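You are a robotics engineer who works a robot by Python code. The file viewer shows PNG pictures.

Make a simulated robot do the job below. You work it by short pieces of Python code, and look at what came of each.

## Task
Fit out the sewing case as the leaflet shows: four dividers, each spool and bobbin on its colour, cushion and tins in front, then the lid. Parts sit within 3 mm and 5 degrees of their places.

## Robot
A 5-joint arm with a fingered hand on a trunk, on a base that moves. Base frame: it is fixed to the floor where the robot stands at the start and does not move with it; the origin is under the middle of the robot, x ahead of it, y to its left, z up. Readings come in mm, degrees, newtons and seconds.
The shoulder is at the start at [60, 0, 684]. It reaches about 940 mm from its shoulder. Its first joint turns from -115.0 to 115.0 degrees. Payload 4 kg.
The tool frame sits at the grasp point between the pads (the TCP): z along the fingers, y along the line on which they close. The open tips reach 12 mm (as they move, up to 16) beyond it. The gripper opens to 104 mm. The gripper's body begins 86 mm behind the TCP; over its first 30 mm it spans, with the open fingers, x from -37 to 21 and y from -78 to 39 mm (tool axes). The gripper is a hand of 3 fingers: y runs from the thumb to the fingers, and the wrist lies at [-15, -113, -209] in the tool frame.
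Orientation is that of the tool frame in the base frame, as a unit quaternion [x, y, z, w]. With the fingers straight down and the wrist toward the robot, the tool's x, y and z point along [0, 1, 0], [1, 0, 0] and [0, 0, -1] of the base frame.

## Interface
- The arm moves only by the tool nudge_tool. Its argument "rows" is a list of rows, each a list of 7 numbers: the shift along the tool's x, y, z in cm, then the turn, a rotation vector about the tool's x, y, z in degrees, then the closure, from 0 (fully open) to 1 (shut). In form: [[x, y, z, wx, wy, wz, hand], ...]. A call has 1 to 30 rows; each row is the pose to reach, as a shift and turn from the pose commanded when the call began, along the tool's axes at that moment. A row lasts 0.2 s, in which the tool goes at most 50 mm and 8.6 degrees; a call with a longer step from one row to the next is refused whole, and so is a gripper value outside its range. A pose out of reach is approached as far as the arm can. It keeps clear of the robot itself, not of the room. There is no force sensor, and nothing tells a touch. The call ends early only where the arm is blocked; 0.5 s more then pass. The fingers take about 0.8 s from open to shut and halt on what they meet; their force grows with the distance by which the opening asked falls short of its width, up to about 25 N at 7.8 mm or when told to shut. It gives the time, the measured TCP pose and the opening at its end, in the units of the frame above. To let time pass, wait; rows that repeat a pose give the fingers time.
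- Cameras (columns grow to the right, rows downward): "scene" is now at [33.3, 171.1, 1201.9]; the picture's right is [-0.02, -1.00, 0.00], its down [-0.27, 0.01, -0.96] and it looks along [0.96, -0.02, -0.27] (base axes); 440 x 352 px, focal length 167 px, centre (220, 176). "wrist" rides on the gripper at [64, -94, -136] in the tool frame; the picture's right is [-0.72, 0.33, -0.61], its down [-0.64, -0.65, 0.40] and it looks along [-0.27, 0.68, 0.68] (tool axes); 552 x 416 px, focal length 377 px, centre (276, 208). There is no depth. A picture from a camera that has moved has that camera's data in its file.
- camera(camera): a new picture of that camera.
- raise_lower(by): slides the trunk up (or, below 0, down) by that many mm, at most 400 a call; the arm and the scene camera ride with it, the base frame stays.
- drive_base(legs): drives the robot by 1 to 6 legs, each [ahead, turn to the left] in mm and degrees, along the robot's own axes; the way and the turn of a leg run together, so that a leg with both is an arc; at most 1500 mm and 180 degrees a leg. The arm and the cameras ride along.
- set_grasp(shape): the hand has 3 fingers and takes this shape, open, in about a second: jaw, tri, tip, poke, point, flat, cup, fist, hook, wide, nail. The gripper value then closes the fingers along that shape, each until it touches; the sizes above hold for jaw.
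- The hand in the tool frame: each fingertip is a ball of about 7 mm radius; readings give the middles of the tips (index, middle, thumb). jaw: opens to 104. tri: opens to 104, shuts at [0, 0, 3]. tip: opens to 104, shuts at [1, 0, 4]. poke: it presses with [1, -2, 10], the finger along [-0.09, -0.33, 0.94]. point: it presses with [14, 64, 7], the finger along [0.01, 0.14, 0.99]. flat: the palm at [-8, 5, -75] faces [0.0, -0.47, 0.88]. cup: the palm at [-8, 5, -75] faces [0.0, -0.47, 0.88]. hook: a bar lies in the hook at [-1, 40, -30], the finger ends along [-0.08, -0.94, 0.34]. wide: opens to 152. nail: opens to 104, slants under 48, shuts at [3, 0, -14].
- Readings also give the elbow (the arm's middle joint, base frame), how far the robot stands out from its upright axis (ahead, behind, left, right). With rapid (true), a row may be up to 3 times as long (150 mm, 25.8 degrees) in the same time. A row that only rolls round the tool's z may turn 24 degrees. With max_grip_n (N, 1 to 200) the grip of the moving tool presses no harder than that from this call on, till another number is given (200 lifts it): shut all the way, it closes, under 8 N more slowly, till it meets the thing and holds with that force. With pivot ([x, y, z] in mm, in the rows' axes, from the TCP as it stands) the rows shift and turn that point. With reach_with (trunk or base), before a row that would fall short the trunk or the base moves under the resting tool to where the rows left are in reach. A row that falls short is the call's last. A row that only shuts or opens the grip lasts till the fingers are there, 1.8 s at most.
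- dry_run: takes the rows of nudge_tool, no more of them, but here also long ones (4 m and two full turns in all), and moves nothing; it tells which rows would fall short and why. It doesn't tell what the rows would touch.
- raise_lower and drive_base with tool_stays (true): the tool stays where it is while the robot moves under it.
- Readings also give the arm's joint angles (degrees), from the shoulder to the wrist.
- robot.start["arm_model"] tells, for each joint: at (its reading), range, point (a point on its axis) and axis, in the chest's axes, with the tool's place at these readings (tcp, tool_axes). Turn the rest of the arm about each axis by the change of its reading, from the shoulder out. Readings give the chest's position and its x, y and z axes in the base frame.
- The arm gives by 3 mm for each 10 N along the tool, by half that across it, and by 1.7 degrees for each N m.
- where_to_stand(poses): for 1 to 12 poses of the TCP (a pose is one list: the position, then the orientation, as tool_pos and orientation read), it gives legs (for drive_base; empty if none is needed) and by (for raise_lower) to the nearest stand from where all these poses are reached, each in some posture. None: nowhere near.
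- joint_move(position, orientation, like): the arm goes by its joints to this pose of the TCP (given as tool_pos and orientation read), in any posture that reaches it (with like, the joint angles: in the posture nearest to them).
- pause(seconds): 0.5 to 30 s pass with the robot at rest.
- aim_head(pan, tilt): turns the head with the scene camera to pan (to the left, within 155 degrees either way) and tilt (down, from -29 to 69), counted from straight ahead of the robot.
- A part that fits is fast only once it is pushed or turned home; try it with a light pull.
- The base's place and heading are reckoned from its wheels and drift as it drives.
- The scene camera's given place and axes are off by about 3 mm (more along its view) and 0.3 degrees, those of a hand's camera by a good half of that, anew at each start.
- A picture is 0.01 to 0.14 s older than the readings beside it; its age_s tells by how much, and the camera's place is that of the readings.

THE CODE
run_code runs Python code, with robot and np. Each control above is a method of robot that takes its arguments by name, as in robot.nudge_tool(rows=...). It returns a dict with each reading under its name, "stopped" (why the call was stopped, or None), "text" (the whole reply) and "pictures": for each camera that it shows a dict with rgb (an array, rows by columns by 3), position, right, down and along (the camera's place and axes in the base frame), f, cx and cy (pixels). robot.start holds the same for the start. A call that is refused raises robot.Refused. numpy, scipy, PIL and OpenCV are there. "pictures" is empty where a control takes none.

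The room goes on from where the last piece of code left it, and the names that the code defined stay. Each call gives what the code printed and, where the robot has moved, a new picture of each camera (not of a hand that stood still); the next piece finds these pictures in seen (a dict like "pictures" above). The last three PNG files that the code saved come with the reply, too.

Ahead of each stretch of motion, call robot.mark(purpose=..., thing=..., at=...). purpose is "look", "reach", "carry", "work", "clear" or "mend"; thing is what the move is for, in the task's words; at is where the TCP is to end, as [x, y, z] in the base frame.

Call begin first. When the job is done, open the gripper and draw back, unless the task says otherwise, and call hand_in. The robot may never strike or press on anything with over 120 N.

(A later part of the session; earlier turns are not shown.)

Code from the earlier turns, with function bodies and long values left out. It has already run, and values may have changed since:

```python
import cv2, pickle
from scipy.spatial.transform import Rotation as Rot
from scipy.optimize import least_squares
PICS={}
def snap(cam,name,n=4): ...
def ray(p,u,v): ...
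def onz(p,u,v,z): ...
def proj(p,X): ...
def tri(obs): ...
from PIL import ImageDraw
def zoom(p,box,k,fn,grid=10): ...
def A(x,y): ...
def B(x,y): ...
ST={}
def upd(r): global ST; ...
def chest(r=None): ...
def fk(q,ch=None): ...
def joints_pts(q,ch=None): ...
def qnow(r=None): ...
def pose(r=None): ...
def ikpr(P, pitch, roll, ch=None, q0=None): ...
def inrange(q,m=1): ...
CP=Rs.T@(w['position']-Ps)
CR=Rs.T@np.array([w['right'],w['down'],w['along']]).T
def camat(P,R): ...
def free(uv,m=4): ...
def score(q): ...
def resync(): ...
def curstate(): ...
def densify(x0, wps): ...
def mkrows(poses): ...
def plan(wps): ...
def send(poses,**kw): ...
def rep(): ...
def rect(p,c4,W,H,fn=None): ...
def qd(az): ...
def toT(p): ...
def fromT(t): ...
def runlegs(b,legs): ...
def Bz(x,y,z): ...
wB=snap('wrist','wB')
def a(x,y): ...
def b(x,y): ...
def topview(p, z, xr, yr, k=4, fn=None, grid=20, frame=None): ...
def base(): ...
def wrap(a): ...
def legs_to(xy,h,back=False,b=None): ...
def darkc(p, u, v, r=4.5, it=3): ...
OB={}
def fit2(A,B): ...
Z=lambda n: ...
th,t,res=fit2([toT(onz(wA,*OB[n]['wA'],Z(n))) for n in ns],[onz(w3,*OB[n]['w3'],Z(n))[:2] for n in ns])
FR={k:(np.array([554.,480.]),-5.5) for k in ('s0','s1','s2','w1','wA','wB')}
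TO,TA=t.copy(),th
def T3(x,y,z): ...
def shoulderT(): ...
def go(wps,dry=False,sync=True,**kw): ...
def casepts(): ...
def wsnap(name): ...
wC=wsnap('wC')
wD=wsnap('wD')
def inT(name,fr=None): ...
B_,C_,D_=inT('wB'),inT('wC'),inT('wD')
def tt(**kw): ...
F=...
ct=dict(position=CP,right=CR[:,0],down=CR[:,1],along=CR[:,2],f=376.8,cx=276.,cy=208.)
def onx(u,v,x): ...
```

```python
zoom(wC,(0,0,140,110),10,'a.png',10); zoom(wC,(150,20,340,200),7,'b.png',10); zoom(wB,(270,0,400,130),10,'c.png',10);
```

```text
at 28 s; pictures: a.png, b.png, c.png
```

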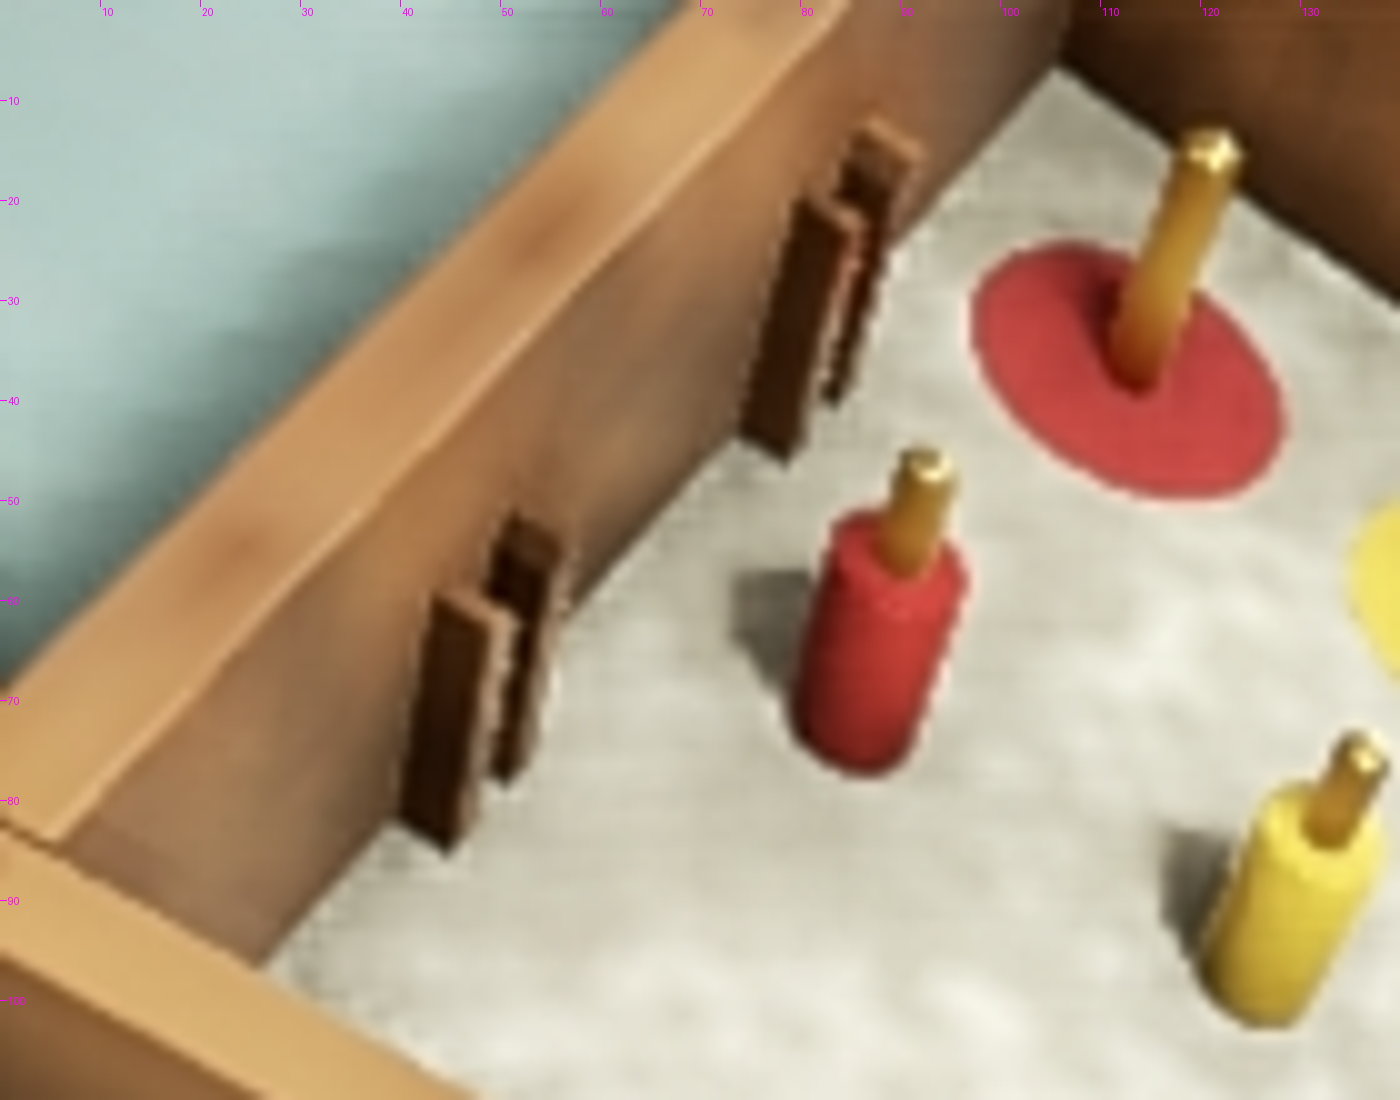

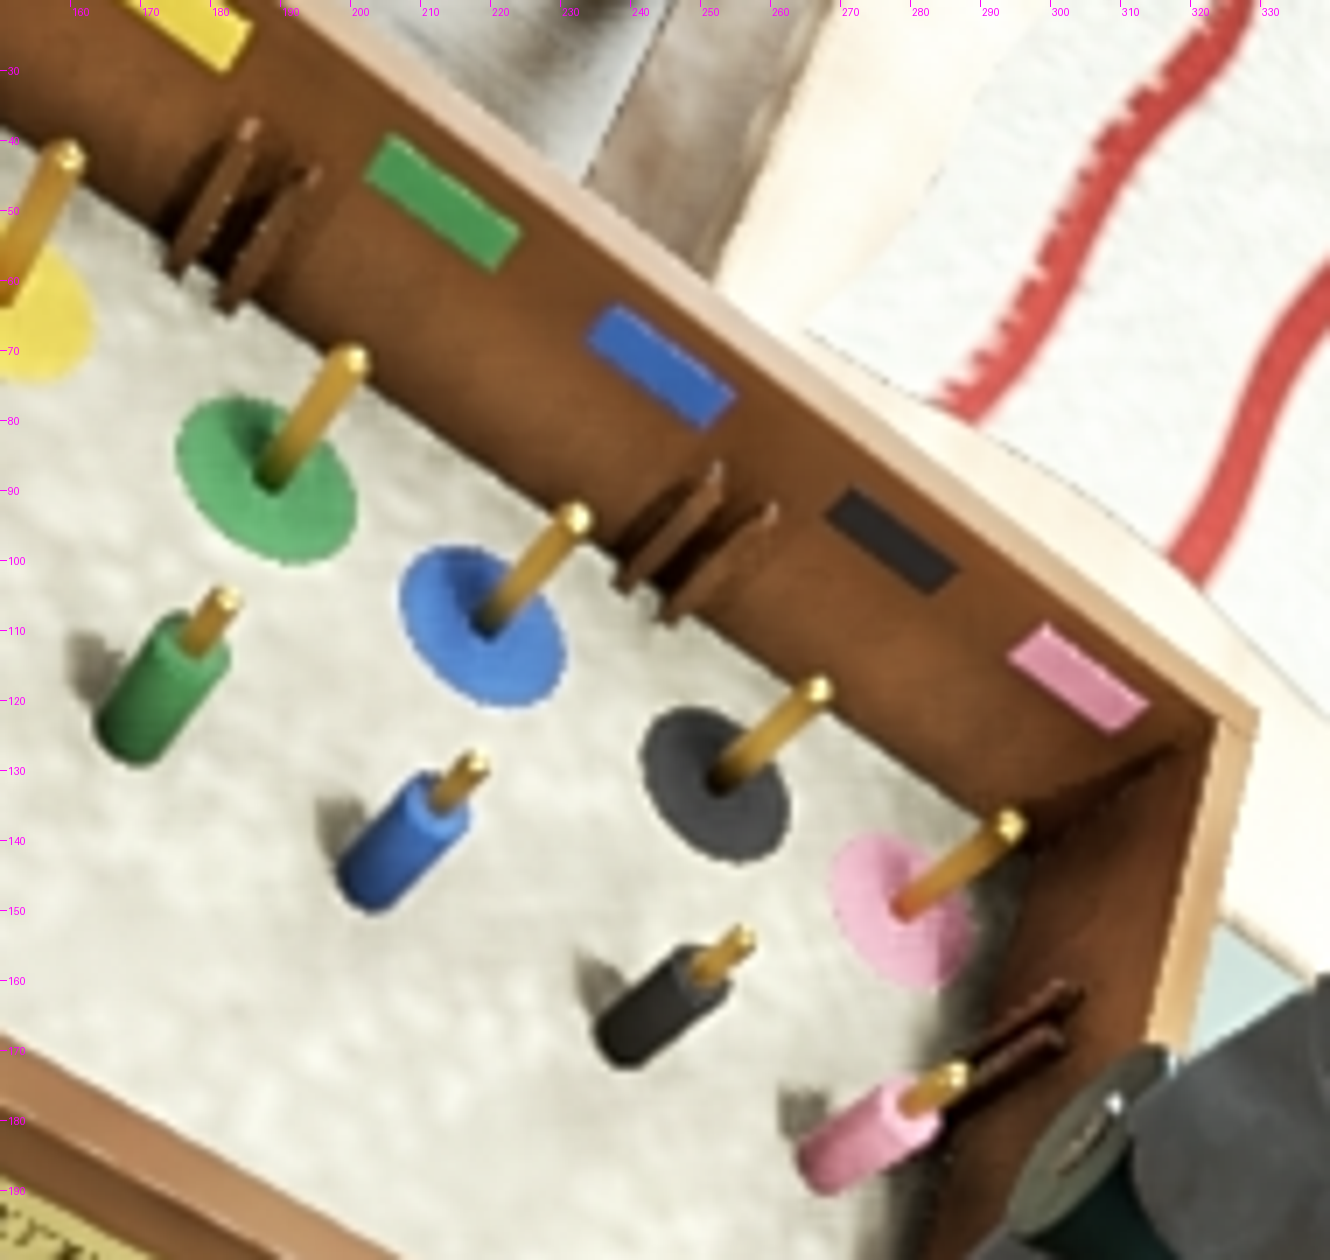

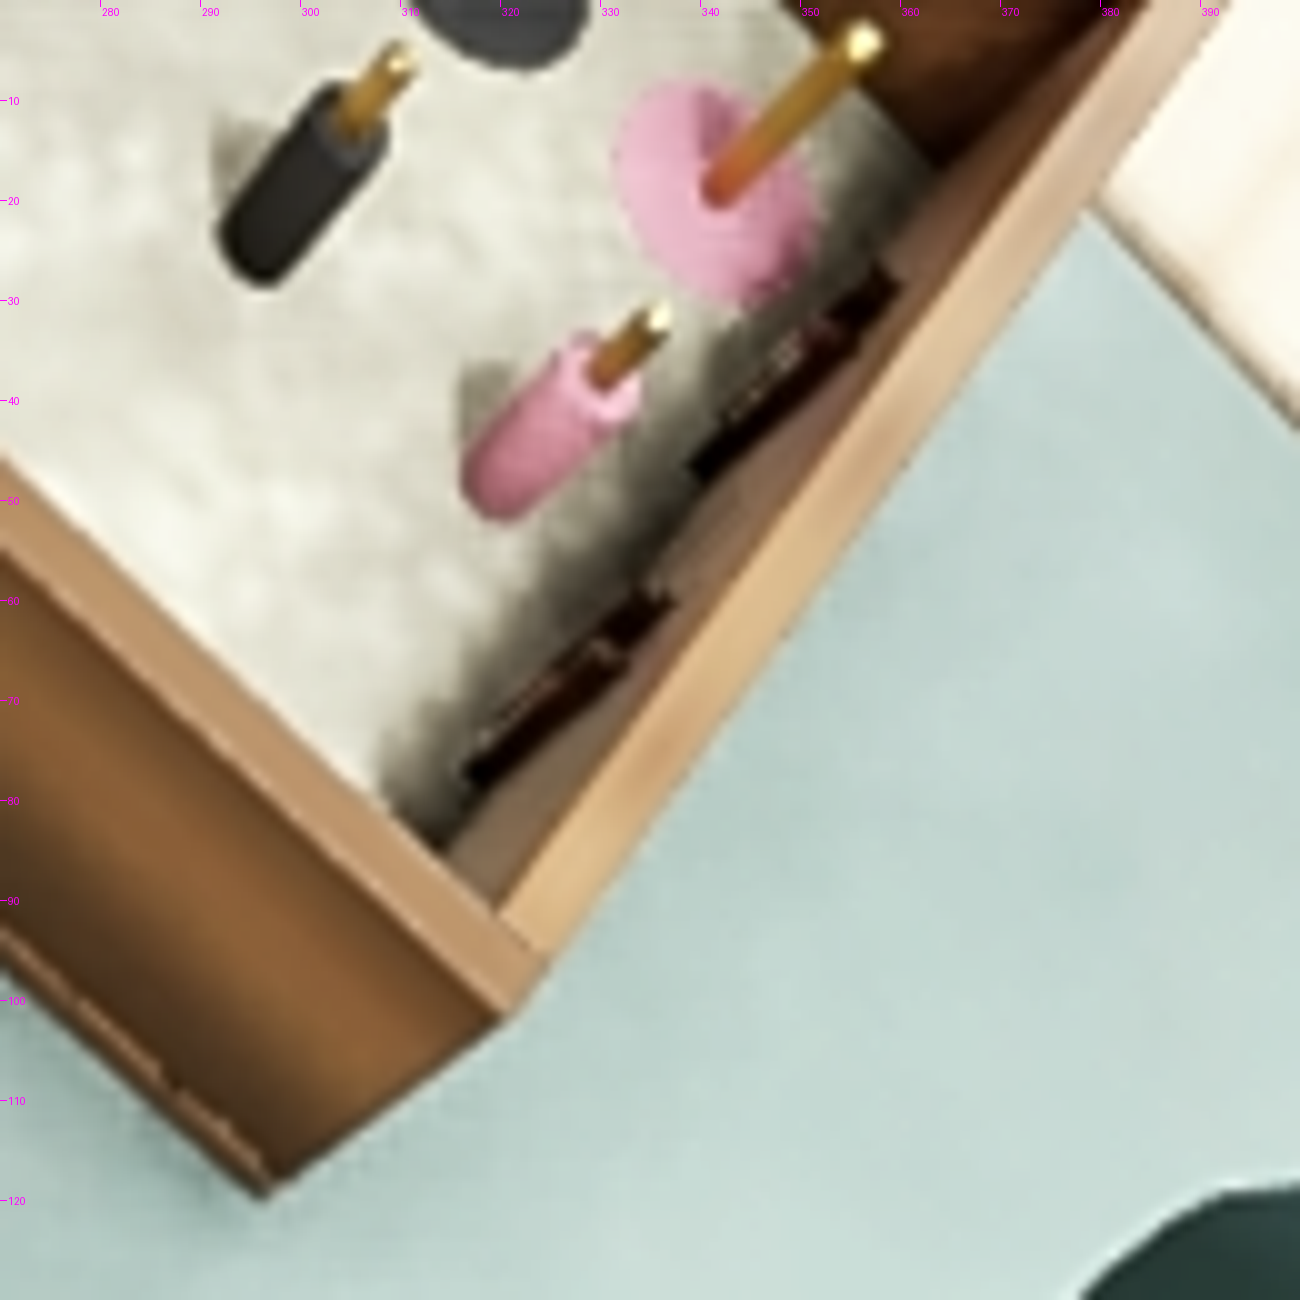

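```python
zoom(wD,(180,65,380,230),7,'a.png',10); zoom(wD,(0,120,240,380),5,'b.png',10); zoom(wD,(200,210,470,400),6,'c.png',10);
```

```text
at 28 s; pictures: a.png, b.png, c.png
```

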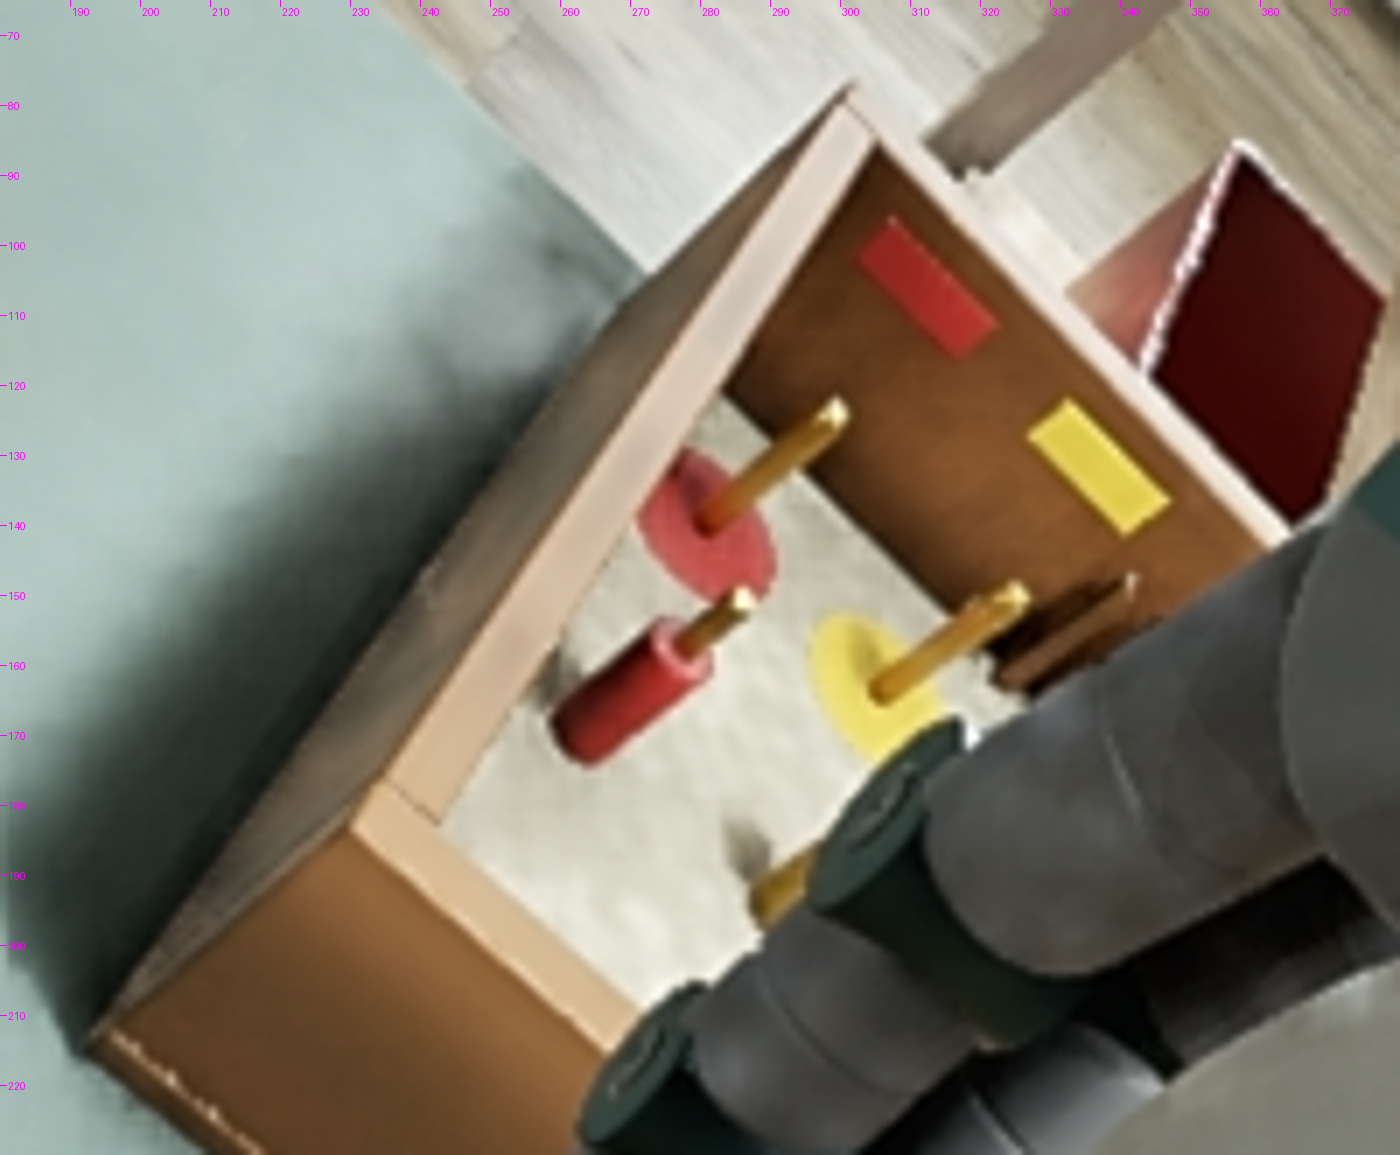

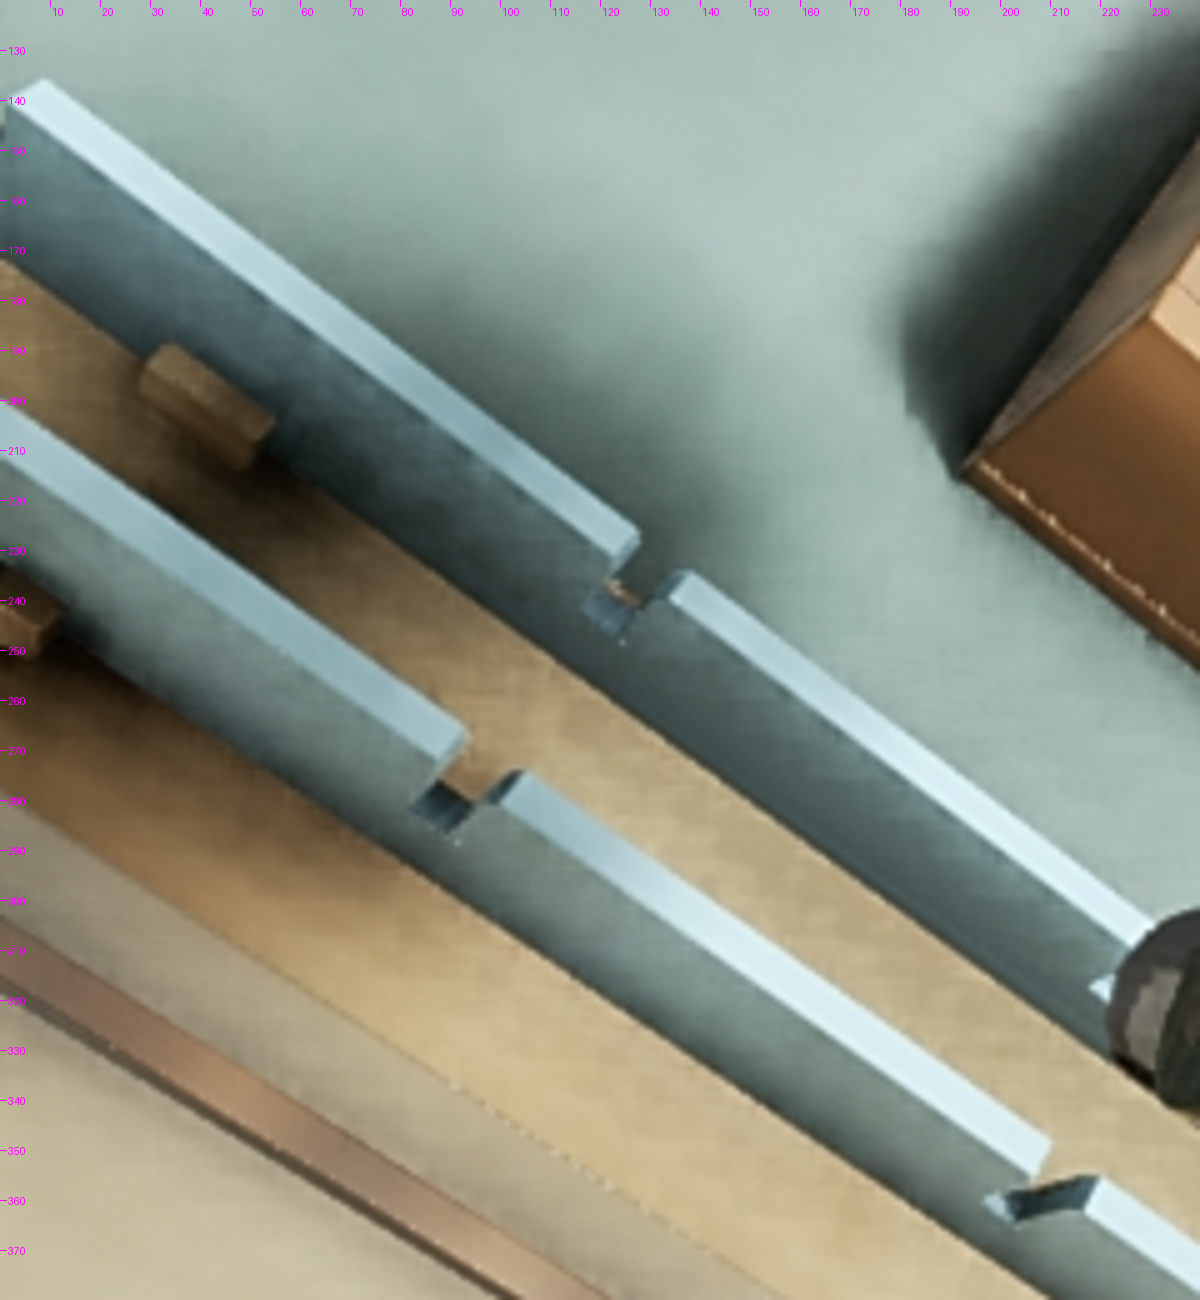

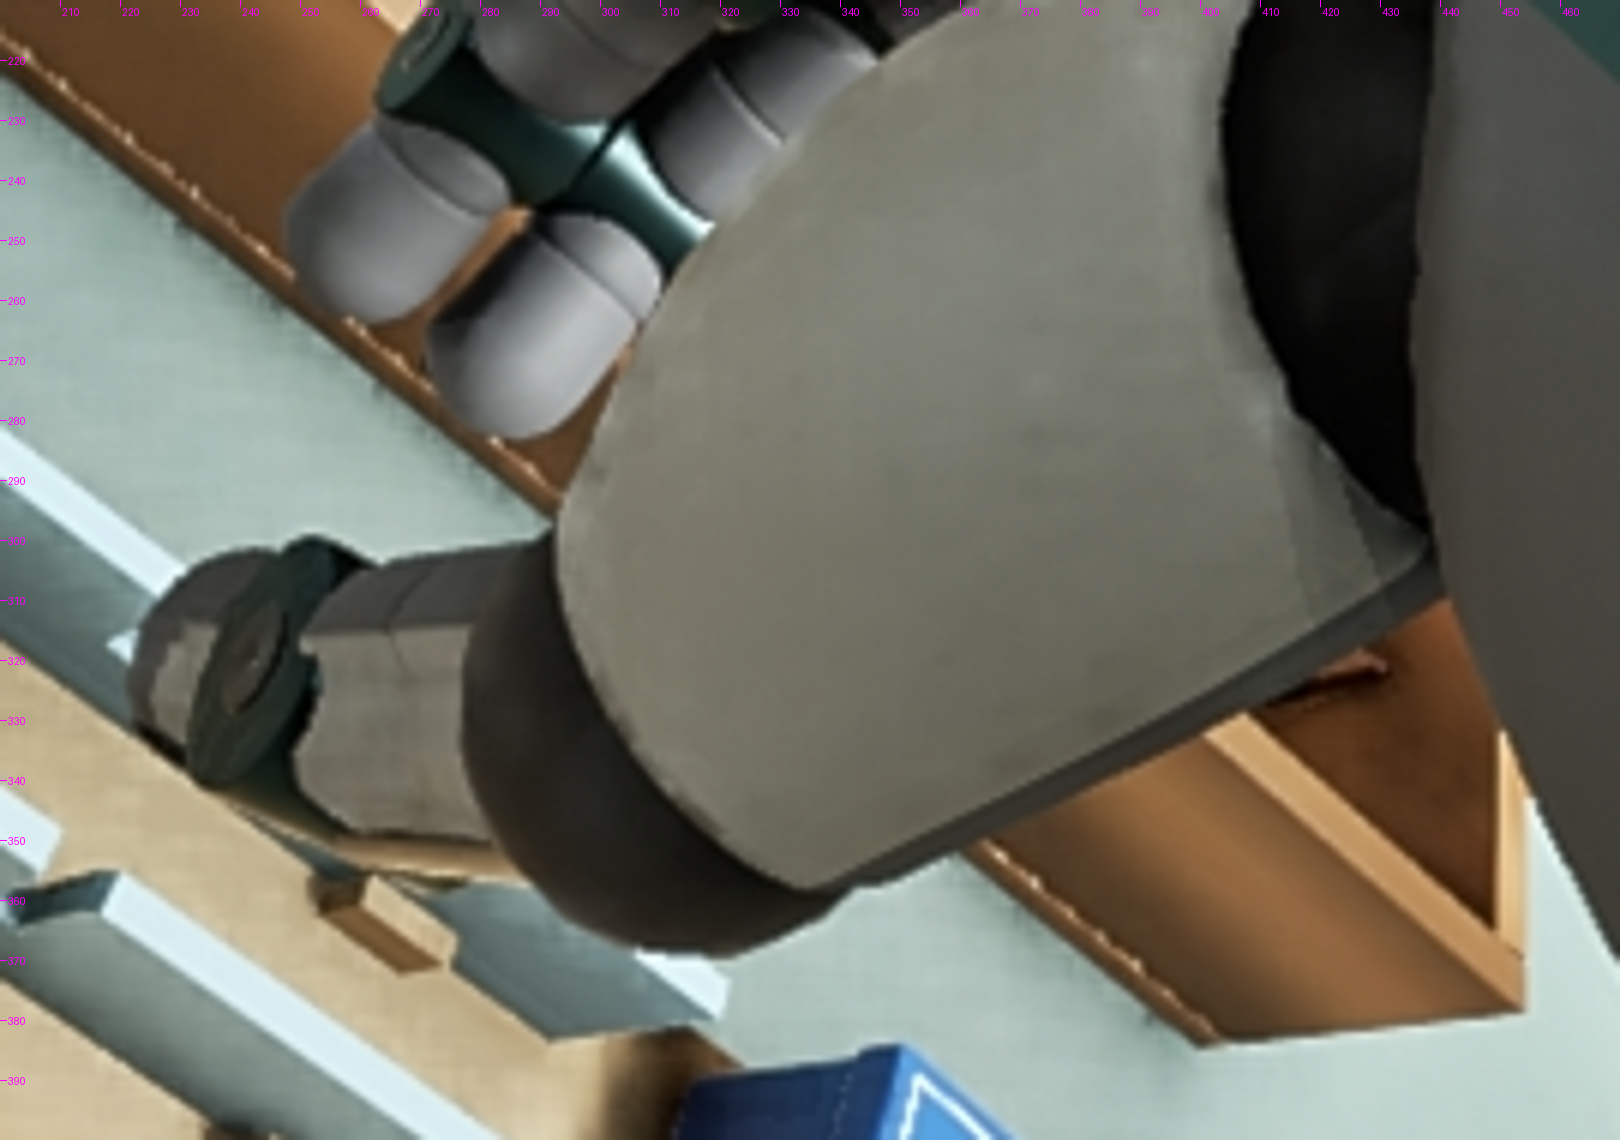

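```python
for k in ('wC','wD'):
    P,R=PICS[k]['pose']; p=PICS[k]; M=R.T@np.array([p['right'],p['down'],p['along']]).T
    print(k,R.T@(p['position']-P),np.degrees(Rot.from_matrix(M@CR.T).as_rotvec()))
PAR={};PRI={}
def par(n,v,s=None):
    PAR[n]=float(v); PRI[n]=(float(v),s)
for k in 'xyz': par('dc'+k,0,1.7); par('dr'+k,0,.18)
STAND={'wA':0,'wB':0,'w3':1,'wC':1,'wD':1}
par('ox0',554,1e-3);par('oy0',480,1e-3);par('oa0',-5.5,1e-4)
par('ox1',TO[0],30);par('oy1',TO[1],30);par('oa1',TA,3)
def addpic(n,st,sp=.4,sr=.06):
    STAND[n]=st
    for k in 'xyz': par(n+'p'+k,0,sp); par(n+'r'+k,0,sr)
for n,st in list(STAND.items()): addpic(n,st)
def rv(v):
    v=np.radians(v); return cv2.Rodrigues(np.asarray(v,float))[0]
def camT(n,g):
    p=PICS[n]; M=np.array([p['right'],p['down'],p['along']]).T; o=np.array(p['position'],float)
    o=o+M@np.array([g['dcx'],g['dcy'],g['dcz']])+np.array([g[n+'px'],g[n+'py'],g[n+'pz']])
    M=rv([g[n+'rx'],g[n+'ry'],g[n+'rz']])@M@rv([g['drx'],g['dry'],g['drz']])
    s=STAND[n]; Z=rv([0,0,-g[f'oa{s}']])
    o=Z@(o-np.array([g[f'ox{s}'],g[f'oy{s}'],0])); M=Z@M
    return dict(position=o,right=M[:,0],down=M[:,1],along=M[:,2],f=376.8,cx=276.,cy=208.,rgb=p['rgb'])
def camtool(g):
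    M=CR@rv([g['drx'],g['dry'],g['drz']]); o=CP+CR@np.array([g['dcx'],g['dcy'],g['dcz']])
    return dict(position=o,right=M[:,0],down=M[:,1],along=M[:,2],f=376.8,cx=276.,cy=208.)
for n,v in dict(cx=452,cy=-291,ca=0,a=90,b=132,tw=8,zf=872,zt=925,z0=862,y1=21,y2=69,y3=111,xs=60,xb=0,hs=904,hb=911,hsh=897,zl=915,
   l1x=250,l2x=284,ly=-164,la=0,lh=130,lt=2.5,lz=904,ln=45,lnw=4,zsp=915,zbo=883,ztr=870).items(): par(n,v,50)
def cs(g,x,y,z):
    c,s=np.cos(np.radians(g['ca'])),np.sin(np.radians(g['ca'])); return np.array([g['cx']+c*x-s*y,g['cy']+s*x+c*y,z])
COL=['red','yellow','green','blue','black','pink']
def py(g,c): return [g['y3'],g['y2'],g['y1'],-g['y1'],-g['y2'],-g['y3']][COL.index(c)]
def ld(g,i,x,y,z):
    c,s=np.cos(np.radians(g['la'])),np.sin(np.radians(g['la'])); return np.array([g[f'l{i}x']+c*x-s*y,g['ly']+s*x+c*y,z])
FE={}
for c in COL:
    FE['st_'+c]=lambda g,c=c:cs(g,g['xs'],py(g,c),g['hs']); FE['sd_'+c]=lambda g,c=c:cs(g,g['xs'],py(g,c),g['zf'])
    FE['bt_'+c]=lambda g,c=c:cs(g,g['xb'],py(g,c),g['hb']); FE['bs_'+c]=lambda g,c=c:cs(g,g['xb'],py(g,c),g['hsh'])
    FE['lb_'+c]=lambda g,c=c:cs(g,g['a']-.4,py(g,c),g['zl'])
for nm,(sx,sy) in dict(FL=(-1,1),FR=(-1,-1),BL=(1,1),BR=(1,-1)).items():
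    FE[nm+'ti']=lambda g,sx=sx,sy=sy:cs(g,sx*g['a'],sy*g['b'],g['zt'])
    FE[nm+'to']=lambda g,sx=sx,sy=sy:cs(g,sx*(g['a']+g['tw']),sy*(g['b']+g['tw']),g['zt'])
    FE[nm+'fi']=lambda g,sx=sx,sy=sy:cs(g,sx*g['a'],sy*g['b'],g['zf'])
    FE[nm+'bo']=lambda g,sx=sx,sy=sy:cs(g,sx*(g['a']+g['tw']),sy*(g['b']+g['tw']),g['z0'])
for i in (1,2):
    FE[f'l{i}R']=lambda g,i=i:ld(g,i,0,-g['lh'],g['lz']); FE[f'l{i}L']=lambda g,i=i:ld(g,i,0,g['lh'],g['lz'])
    FE[f'l{i}Rb']=lambda g,i=i:ld(g,i,-g['lt'],-g['lh'],g['ztr'])
    for nm,(s1,s2) in dict(nLo=(1,1),nLi=(1,-1),nRi=(-1,1),nRo=(-1,-1)).items():
        FE[f'l{i}{nm}']=lambda g,i=i,s1=s1,s2=s2:ld(g,i,0,s1*g['ln']+s2*g['lnw'],g['lz'])
PO=[]
def obs(n,org,k,sig=.5,**kw):
    for f,(x,y) in kw.items(): PO.append((n,f,org[0]+x/k,org[1]+y/k,sig))
for n,o in OB.items():
    k=list(o)[0]; X=toT(onz(PICS[k],*o[k],Z(n))); par(n+'x',X[0],50); par(n+'y',X[1],50)
    FE[n]=lambda g,n=n:np.array([g[n+'x'],g[n+'y'],g['zsp'] if n[0]=='s' else g['zbo']])
    for k,uv in o.items(): PO.append((k,n,*uv,.3))
obs('wC',(0,0),10,st_red=(1210,158),sd_red=(1129,370),bt_red=(923,476),bs_red=(900,560),bt_yellow=(1360,758),bs_yellow=(1325,838),BLfi=(1058,67),FLti=(50,842))
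obs('wC',(150,20),7,st_yellow=(66,158),st_green=(350,362),st_blue=(576,519),st_black=(818,690),st_pink=(1008,826),sd_green=(266,480),sd_blue=(483,626),sd_black=(715,785),sd_pink=(902,909),
    bt_green=(223,601),bt_blue=(474,765),bt_black=(741,939),bt_pink=(954,1075),bs_green=(195,647),bs_blue=(441,805),bs_black=(703,975),bs_pink=(911,1108),lb_green=(443,202),lb_blue=(660,367),lb_black=(891,543),lb_pink=(1078,677),BRto=(1260,712),BRti=(1217,718))
obs('wB',(270,0),10,st_pink=(862,42),sd_pink=(716,192),bt_pink=(655,318),bs_pink=(598,378),bt_black=(399,58),bs_black=(352,125),BRfi=(935,165),FRti=(496,914),FRto=(512,1014),FRbo=(262,1199))
obs('wD',(180,65),7,BLto=(853,82),BLti=(878,142),FLto=(348,825),FLti=(438,824),FLbo=(84,1049),lb_red=(927,288),lb_yellow=(1098,468),st_red=(834,413),st_yellow=(1012,597),bt_red=(740,602),bs_red=(683,649),sd_red=(706,525),sd_yellow=(880,691))
obs('wD',(200,210),6,FRto=(1524,1011),FRti=(1495,930),FRbo=(1203,1049),l2R=(724,999),l2Rb=(553,1041))
obs('wD',(0,120),5,l2L=(26,90),l2nLo=(625,540),l2nLi=(680,579),l1nLo=(453,744),l1nLi=(511,783),l1nRi=(1041,1153),l1nRo=(1091,1191))
obs('wB',(0,0),3,.7,l1R=(459,267),l2R=(525,194),l1Rb=(446,307),l2Rb=(506,241),l1nRo=(226,76))
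obs('wC',(0,0),3,.7,l1R=(334,936),l2R=(392,813),l2Rb=(357,843),l1Rb=(297,958),l2nRo=(51,665))
TIPOB=[('wD',0,200+371/6,210+238/6),('wD',1,200+513/6,210+353/6)]
def residuals(g,PO=PO,tips=True):
    cams={n:camT(n,g) for n in {o[0] for o in PO}}; r=[]
    for n,f,u,v,sg in PO: r+=list((proj(cams[n],FE[f](g))[0]-(u,v))/sg)
    if tips:
        ct=camtool(g)
        for n,i,u,v in TIPOB: r+=list((proj(ct,PICS[n]['tips'][i])[0]-(u,v))/1.5)
    return np.array(r)
def solve(resf,names=None,loss='soft_l1',show=()):
    names=names or list(PAR); g=dict(PAR)
    mu=np.array([PRI[n][0] for n in names]); sg=np.array([PRI[n][1] for n in names])
    def f(x):
        g.update(zip(names,x)); r=resf(g)
        if loss: r=np.sign(r)*np.sqrt(2*4*(np.sqrt(1+r*r/4)-1))
        return np.r_[r,(x-mu)/sg]
    s=least_squares(f,[PAR[n] for n in names],method='lm',x_scale='jac')
    PAR.update(zip(names,map(float,s.x))); sd=np.sqrt(np.diag(np.linalg.pinv(s.jac.T@s.jac)))
    SD=dict(zip(names,sd)); r=resf(PAR)
    print('n',len(r),'rms',np.sqrt(np.mean(r*r)).round(2),'|',' '.join(f'{n}={PAR[n]:.2f}({SD[n]:.2f})' for n in (names if show=='all' else show) if n in SD))
    return SD
SD=solve(residuals,show='all')
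r=residuals(PAR,tips=False).reshape(-1,2)
for o,e in zip(PO,r):
    if np.abs(e).max()>2: print(o[:2],e*o[4])
print(residuals(PAR)[-4:]*1.5)
```

```text
wC [  64.61  -94.91 -137.04] [-0.04 -0.13  0.18]
wD [  64.11  -94.38 -135.53] [0.1  0.08 0.02]
n 202 rms 0.49 | dcx=-0.81(0.57) drx=0.17(0.11) dcy=0.26(0.57) dry=-0.09(0.09) dcz=2.66(1.21) drz=0.05(0.10) ox0=554.00(0.00) oy0=480.00(0.00) oa0=-5.50(0.00) ox1=536.94(0.94) oy1=494.73(0.73) oa1=-4.38(0.09) wApx=0.06(0.35) wArx=0.02(0.06) wApy=0.09(0.39) wAry=-0.01(0.05) wApz=-0.08(0.35) wArz=-0.00(0.05) wBpx=-0.06(0.35) wBrx=-0.02(0.06) wBpy=-0.10(0.39) wBry=0.02(0.05) wBpz=-0.12(0.36) wBrz=-0.01(0.05) w3px=-0.18(0.38) w3rx=-0.02(0.06) w3py=-0.03(0.38) w3ry=0.02(0.06) w3pz=0.11(0.35) w3rz=-0.00(0.06) wCpx=-0.00(0.33) wCrx=0.01(0.05) wCpy=-0.08(0.35) wCry=0.01(0.05) wCpz=-0.27(0.34) wCrz=0.02(0.05) wDpx=0.18(0.35) wDrx=0.02(0.05) wDpy=0.12(0.38) wDry=-0.06(0.05) wDpz=0.36(0.36) wDrz=0.01(0.05) cx=455.90(1.73) cy=-289.28(1.14) ca=0.00(0.16) a=90.23(0.47) b=135.60(0.51) tw=8.53(0.21) zf=868.26(1.79) zt=923.09(1.57) z0=860.48(1.81) y1=21.10(0.19) y2=70.28(0.31) y3=112.47(0.44) xs=59.46(0.53) xb=-0.92(0.56) hs=901.08(1.71) hb=906.95(1.69) hsh=894.33(1.73) zl=911.29(1.66) l1x=251.41(1.28) l2x=285.55(1.38) ly=-158.80(0.95) la=0.05(0.18) lh=134.72(0.53) lt=2.48(0.40) lz=900.81(1.60) ln=45.05(0.22) lnw=4.16(0.13) zsp=912.87(2.35) zbo=881.34(2.65) ztr=867.59(1.81) sp_redx=207.95(1.06) sp_redy=-495.63(0.93) sp_blackx=146.29(0.85) sp_blacky=-479.54(0.83) sp_greenx=146.94(0.87) sp_greeny=-425.40(0.78) sp_yellowx=92.14(0.75) sp_yellowy=-496.86(0.82) sp_bluex=74.33(0.80) sp_bluey=-615.76(1.22) bo_pinkx=197.44(1.10) bo_pinky=-409.59(0.86) bo_greenx=240.73(1.34) bo_greeny=-656.07(1.64) bo_bluex=181.46(1.07) bo_bluey=-643.44(1.52) sp_pinkx=206.80(1.13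) sp_pinky=-371.77(0.86) bo_redx=143.12(0.96) bo_redy=-374.22(0.82) bo_yellowx=64.28(0.88) bo_yellowy=-328.33(0.84)
('wC', 'FLti') [0.54 1.08]
[-1.18 -0.18 -0.03  0.4 ]
at 28 s; pictures: none, as the robot has not moved
```

```python
CUR=1
def setframe():
    global TO,TA
    TO=np.array([PAR[f'ox{CUR}'],PAR[f'oy{CUR}']]); TA=PAR[f'oa{CUR}']
setframe()
def iky(P,az,up=0.):
    # TCP at P, closing line at azimuth az (base frame), rising by up degrees
    yd=np.array([np.cos(np.radians(az))*np.cos(np.radians(up)),np.sin(np.radians(az))*np.cos(np.radians(up)),np.sin(np.radians(up))])
    q0,e=ikpr(P,143,0)
    def f(q):
        p,R=fk(q); return np.r_[p-P,500*(R[:,1]-yd)]
    s=least_squares(f,q0); q=s.x; R=fk(q)[1]
    return q[1:4].sum(),q[4],np.degrees(np.arcsin(R[2,0])),q,np.linalg.norm(s.fun)
def wy(X,Y,Zz,azT,hand,v,rnd=0,up=0.):
    P=T3(X,Y,Zz); pi,ro,tilt,q,e=iky(P,azT+TA,up)
    if e>.5: raise Exception(f'no pose {X,Y,Zz} {e}')
    return (P,pi,ro,hand,v,rnd)
def poseT():
    P,R=pose(); Zm=rv([0,0,-TA]); return np.r_[toT(P),P[2]],Zm@R
def repT():
    P,R=poseT(); print('  T:',P,'closing az %.2f up %.2f tilt %.2f'%(np.degrees(np.arctan2(R[1,1],R[0,1])),np.degrees(np.arcsin(R[2,1])),np.degrees(np.arcsin(R[2,0]))),'w',ST['width'])
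def wsnap(name):
    p=snap('wrist',name); FR[name]=(TO.copy(),TA); p['pose']=pose(); p['tips']=np.array(ST['fingertips']); p['q']=qnow(); addpic(name,CUR); return p
def overlay(n,segs=(),pts=(),box=(0,0,552,416),k=3,fn='a.png',cam=None):
    c=cam or camT(n,PAR); im=zoom(PICS[n],box,k,None,20); d=ImageDraw.Draw(im)
    f=lambda X:tuple((proj(c,X)[0]-box[:2])*k)
    for A_,B_2 in segs:
        if min((A_-c['position'])@c['along'],(B_2-c['position'])@c['along'])>20: d.line([f(A_),f(B_2)],fill=(255,0,255))
    for X in pts:
        x,y=f(X); d.line([x-5,y,x+5,y],fill=(0,255,0)); d.line([x,y-5,x,y+5],fill=(0,255,0))
    im.save(fn); return im
print(iky(T3(251.4,-157,896),TA)); repT()
go([wy(251.4,-157,922,0,.845,25)]); repT()
wE=wsnap('wE'); g=PAR
segs=[(ld(g,i,s*g['lt'],-g['lh'],g['lz']),ld(g,i,s*g['lt'],g['lh'],g['lz'])) for i in (1,2) for s in (1,-1)]
overlay('wE',segs,[FE[f](g) for f in FE if f[:2] in('l1','l2','FL','BL')]); print(ST['fingertips'])
```

```text
(np.float64(143.00200350227908), np.float64(1.2755874257867654), np.float64(0.7704055597950428), array([-43.54,  48.05,  79.62,  15.33,   1.28]), np.float64(2.4067003672281186e-13))
  T: [ 251.24 -170.73  998.5 ] closing az 0.09 up 0.08 tilt -0.08 w 21.6
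t 29.9 P [775.2 320.8 921.4] err [-0.41  1.82 -0.6 ] rot err [0.05 0.19 0.09] w 17.2 q [-43.7  45.7  79.4  18.1   1.4] chest [40.4, 387.7, 1093.1] base [38.4, 389.6, -46.9]
  T: [ 250.85 -155.22  921.4 ] closing az 0.09 up -0.19 tilt 0.80 w 17.2
[[5.8, 15.9, 4.1], [-11.0, 15.3, 4.4], [-0.5, -16.5, 2.6]]
at 30 s; pictures: scene, wrist, a.png
```

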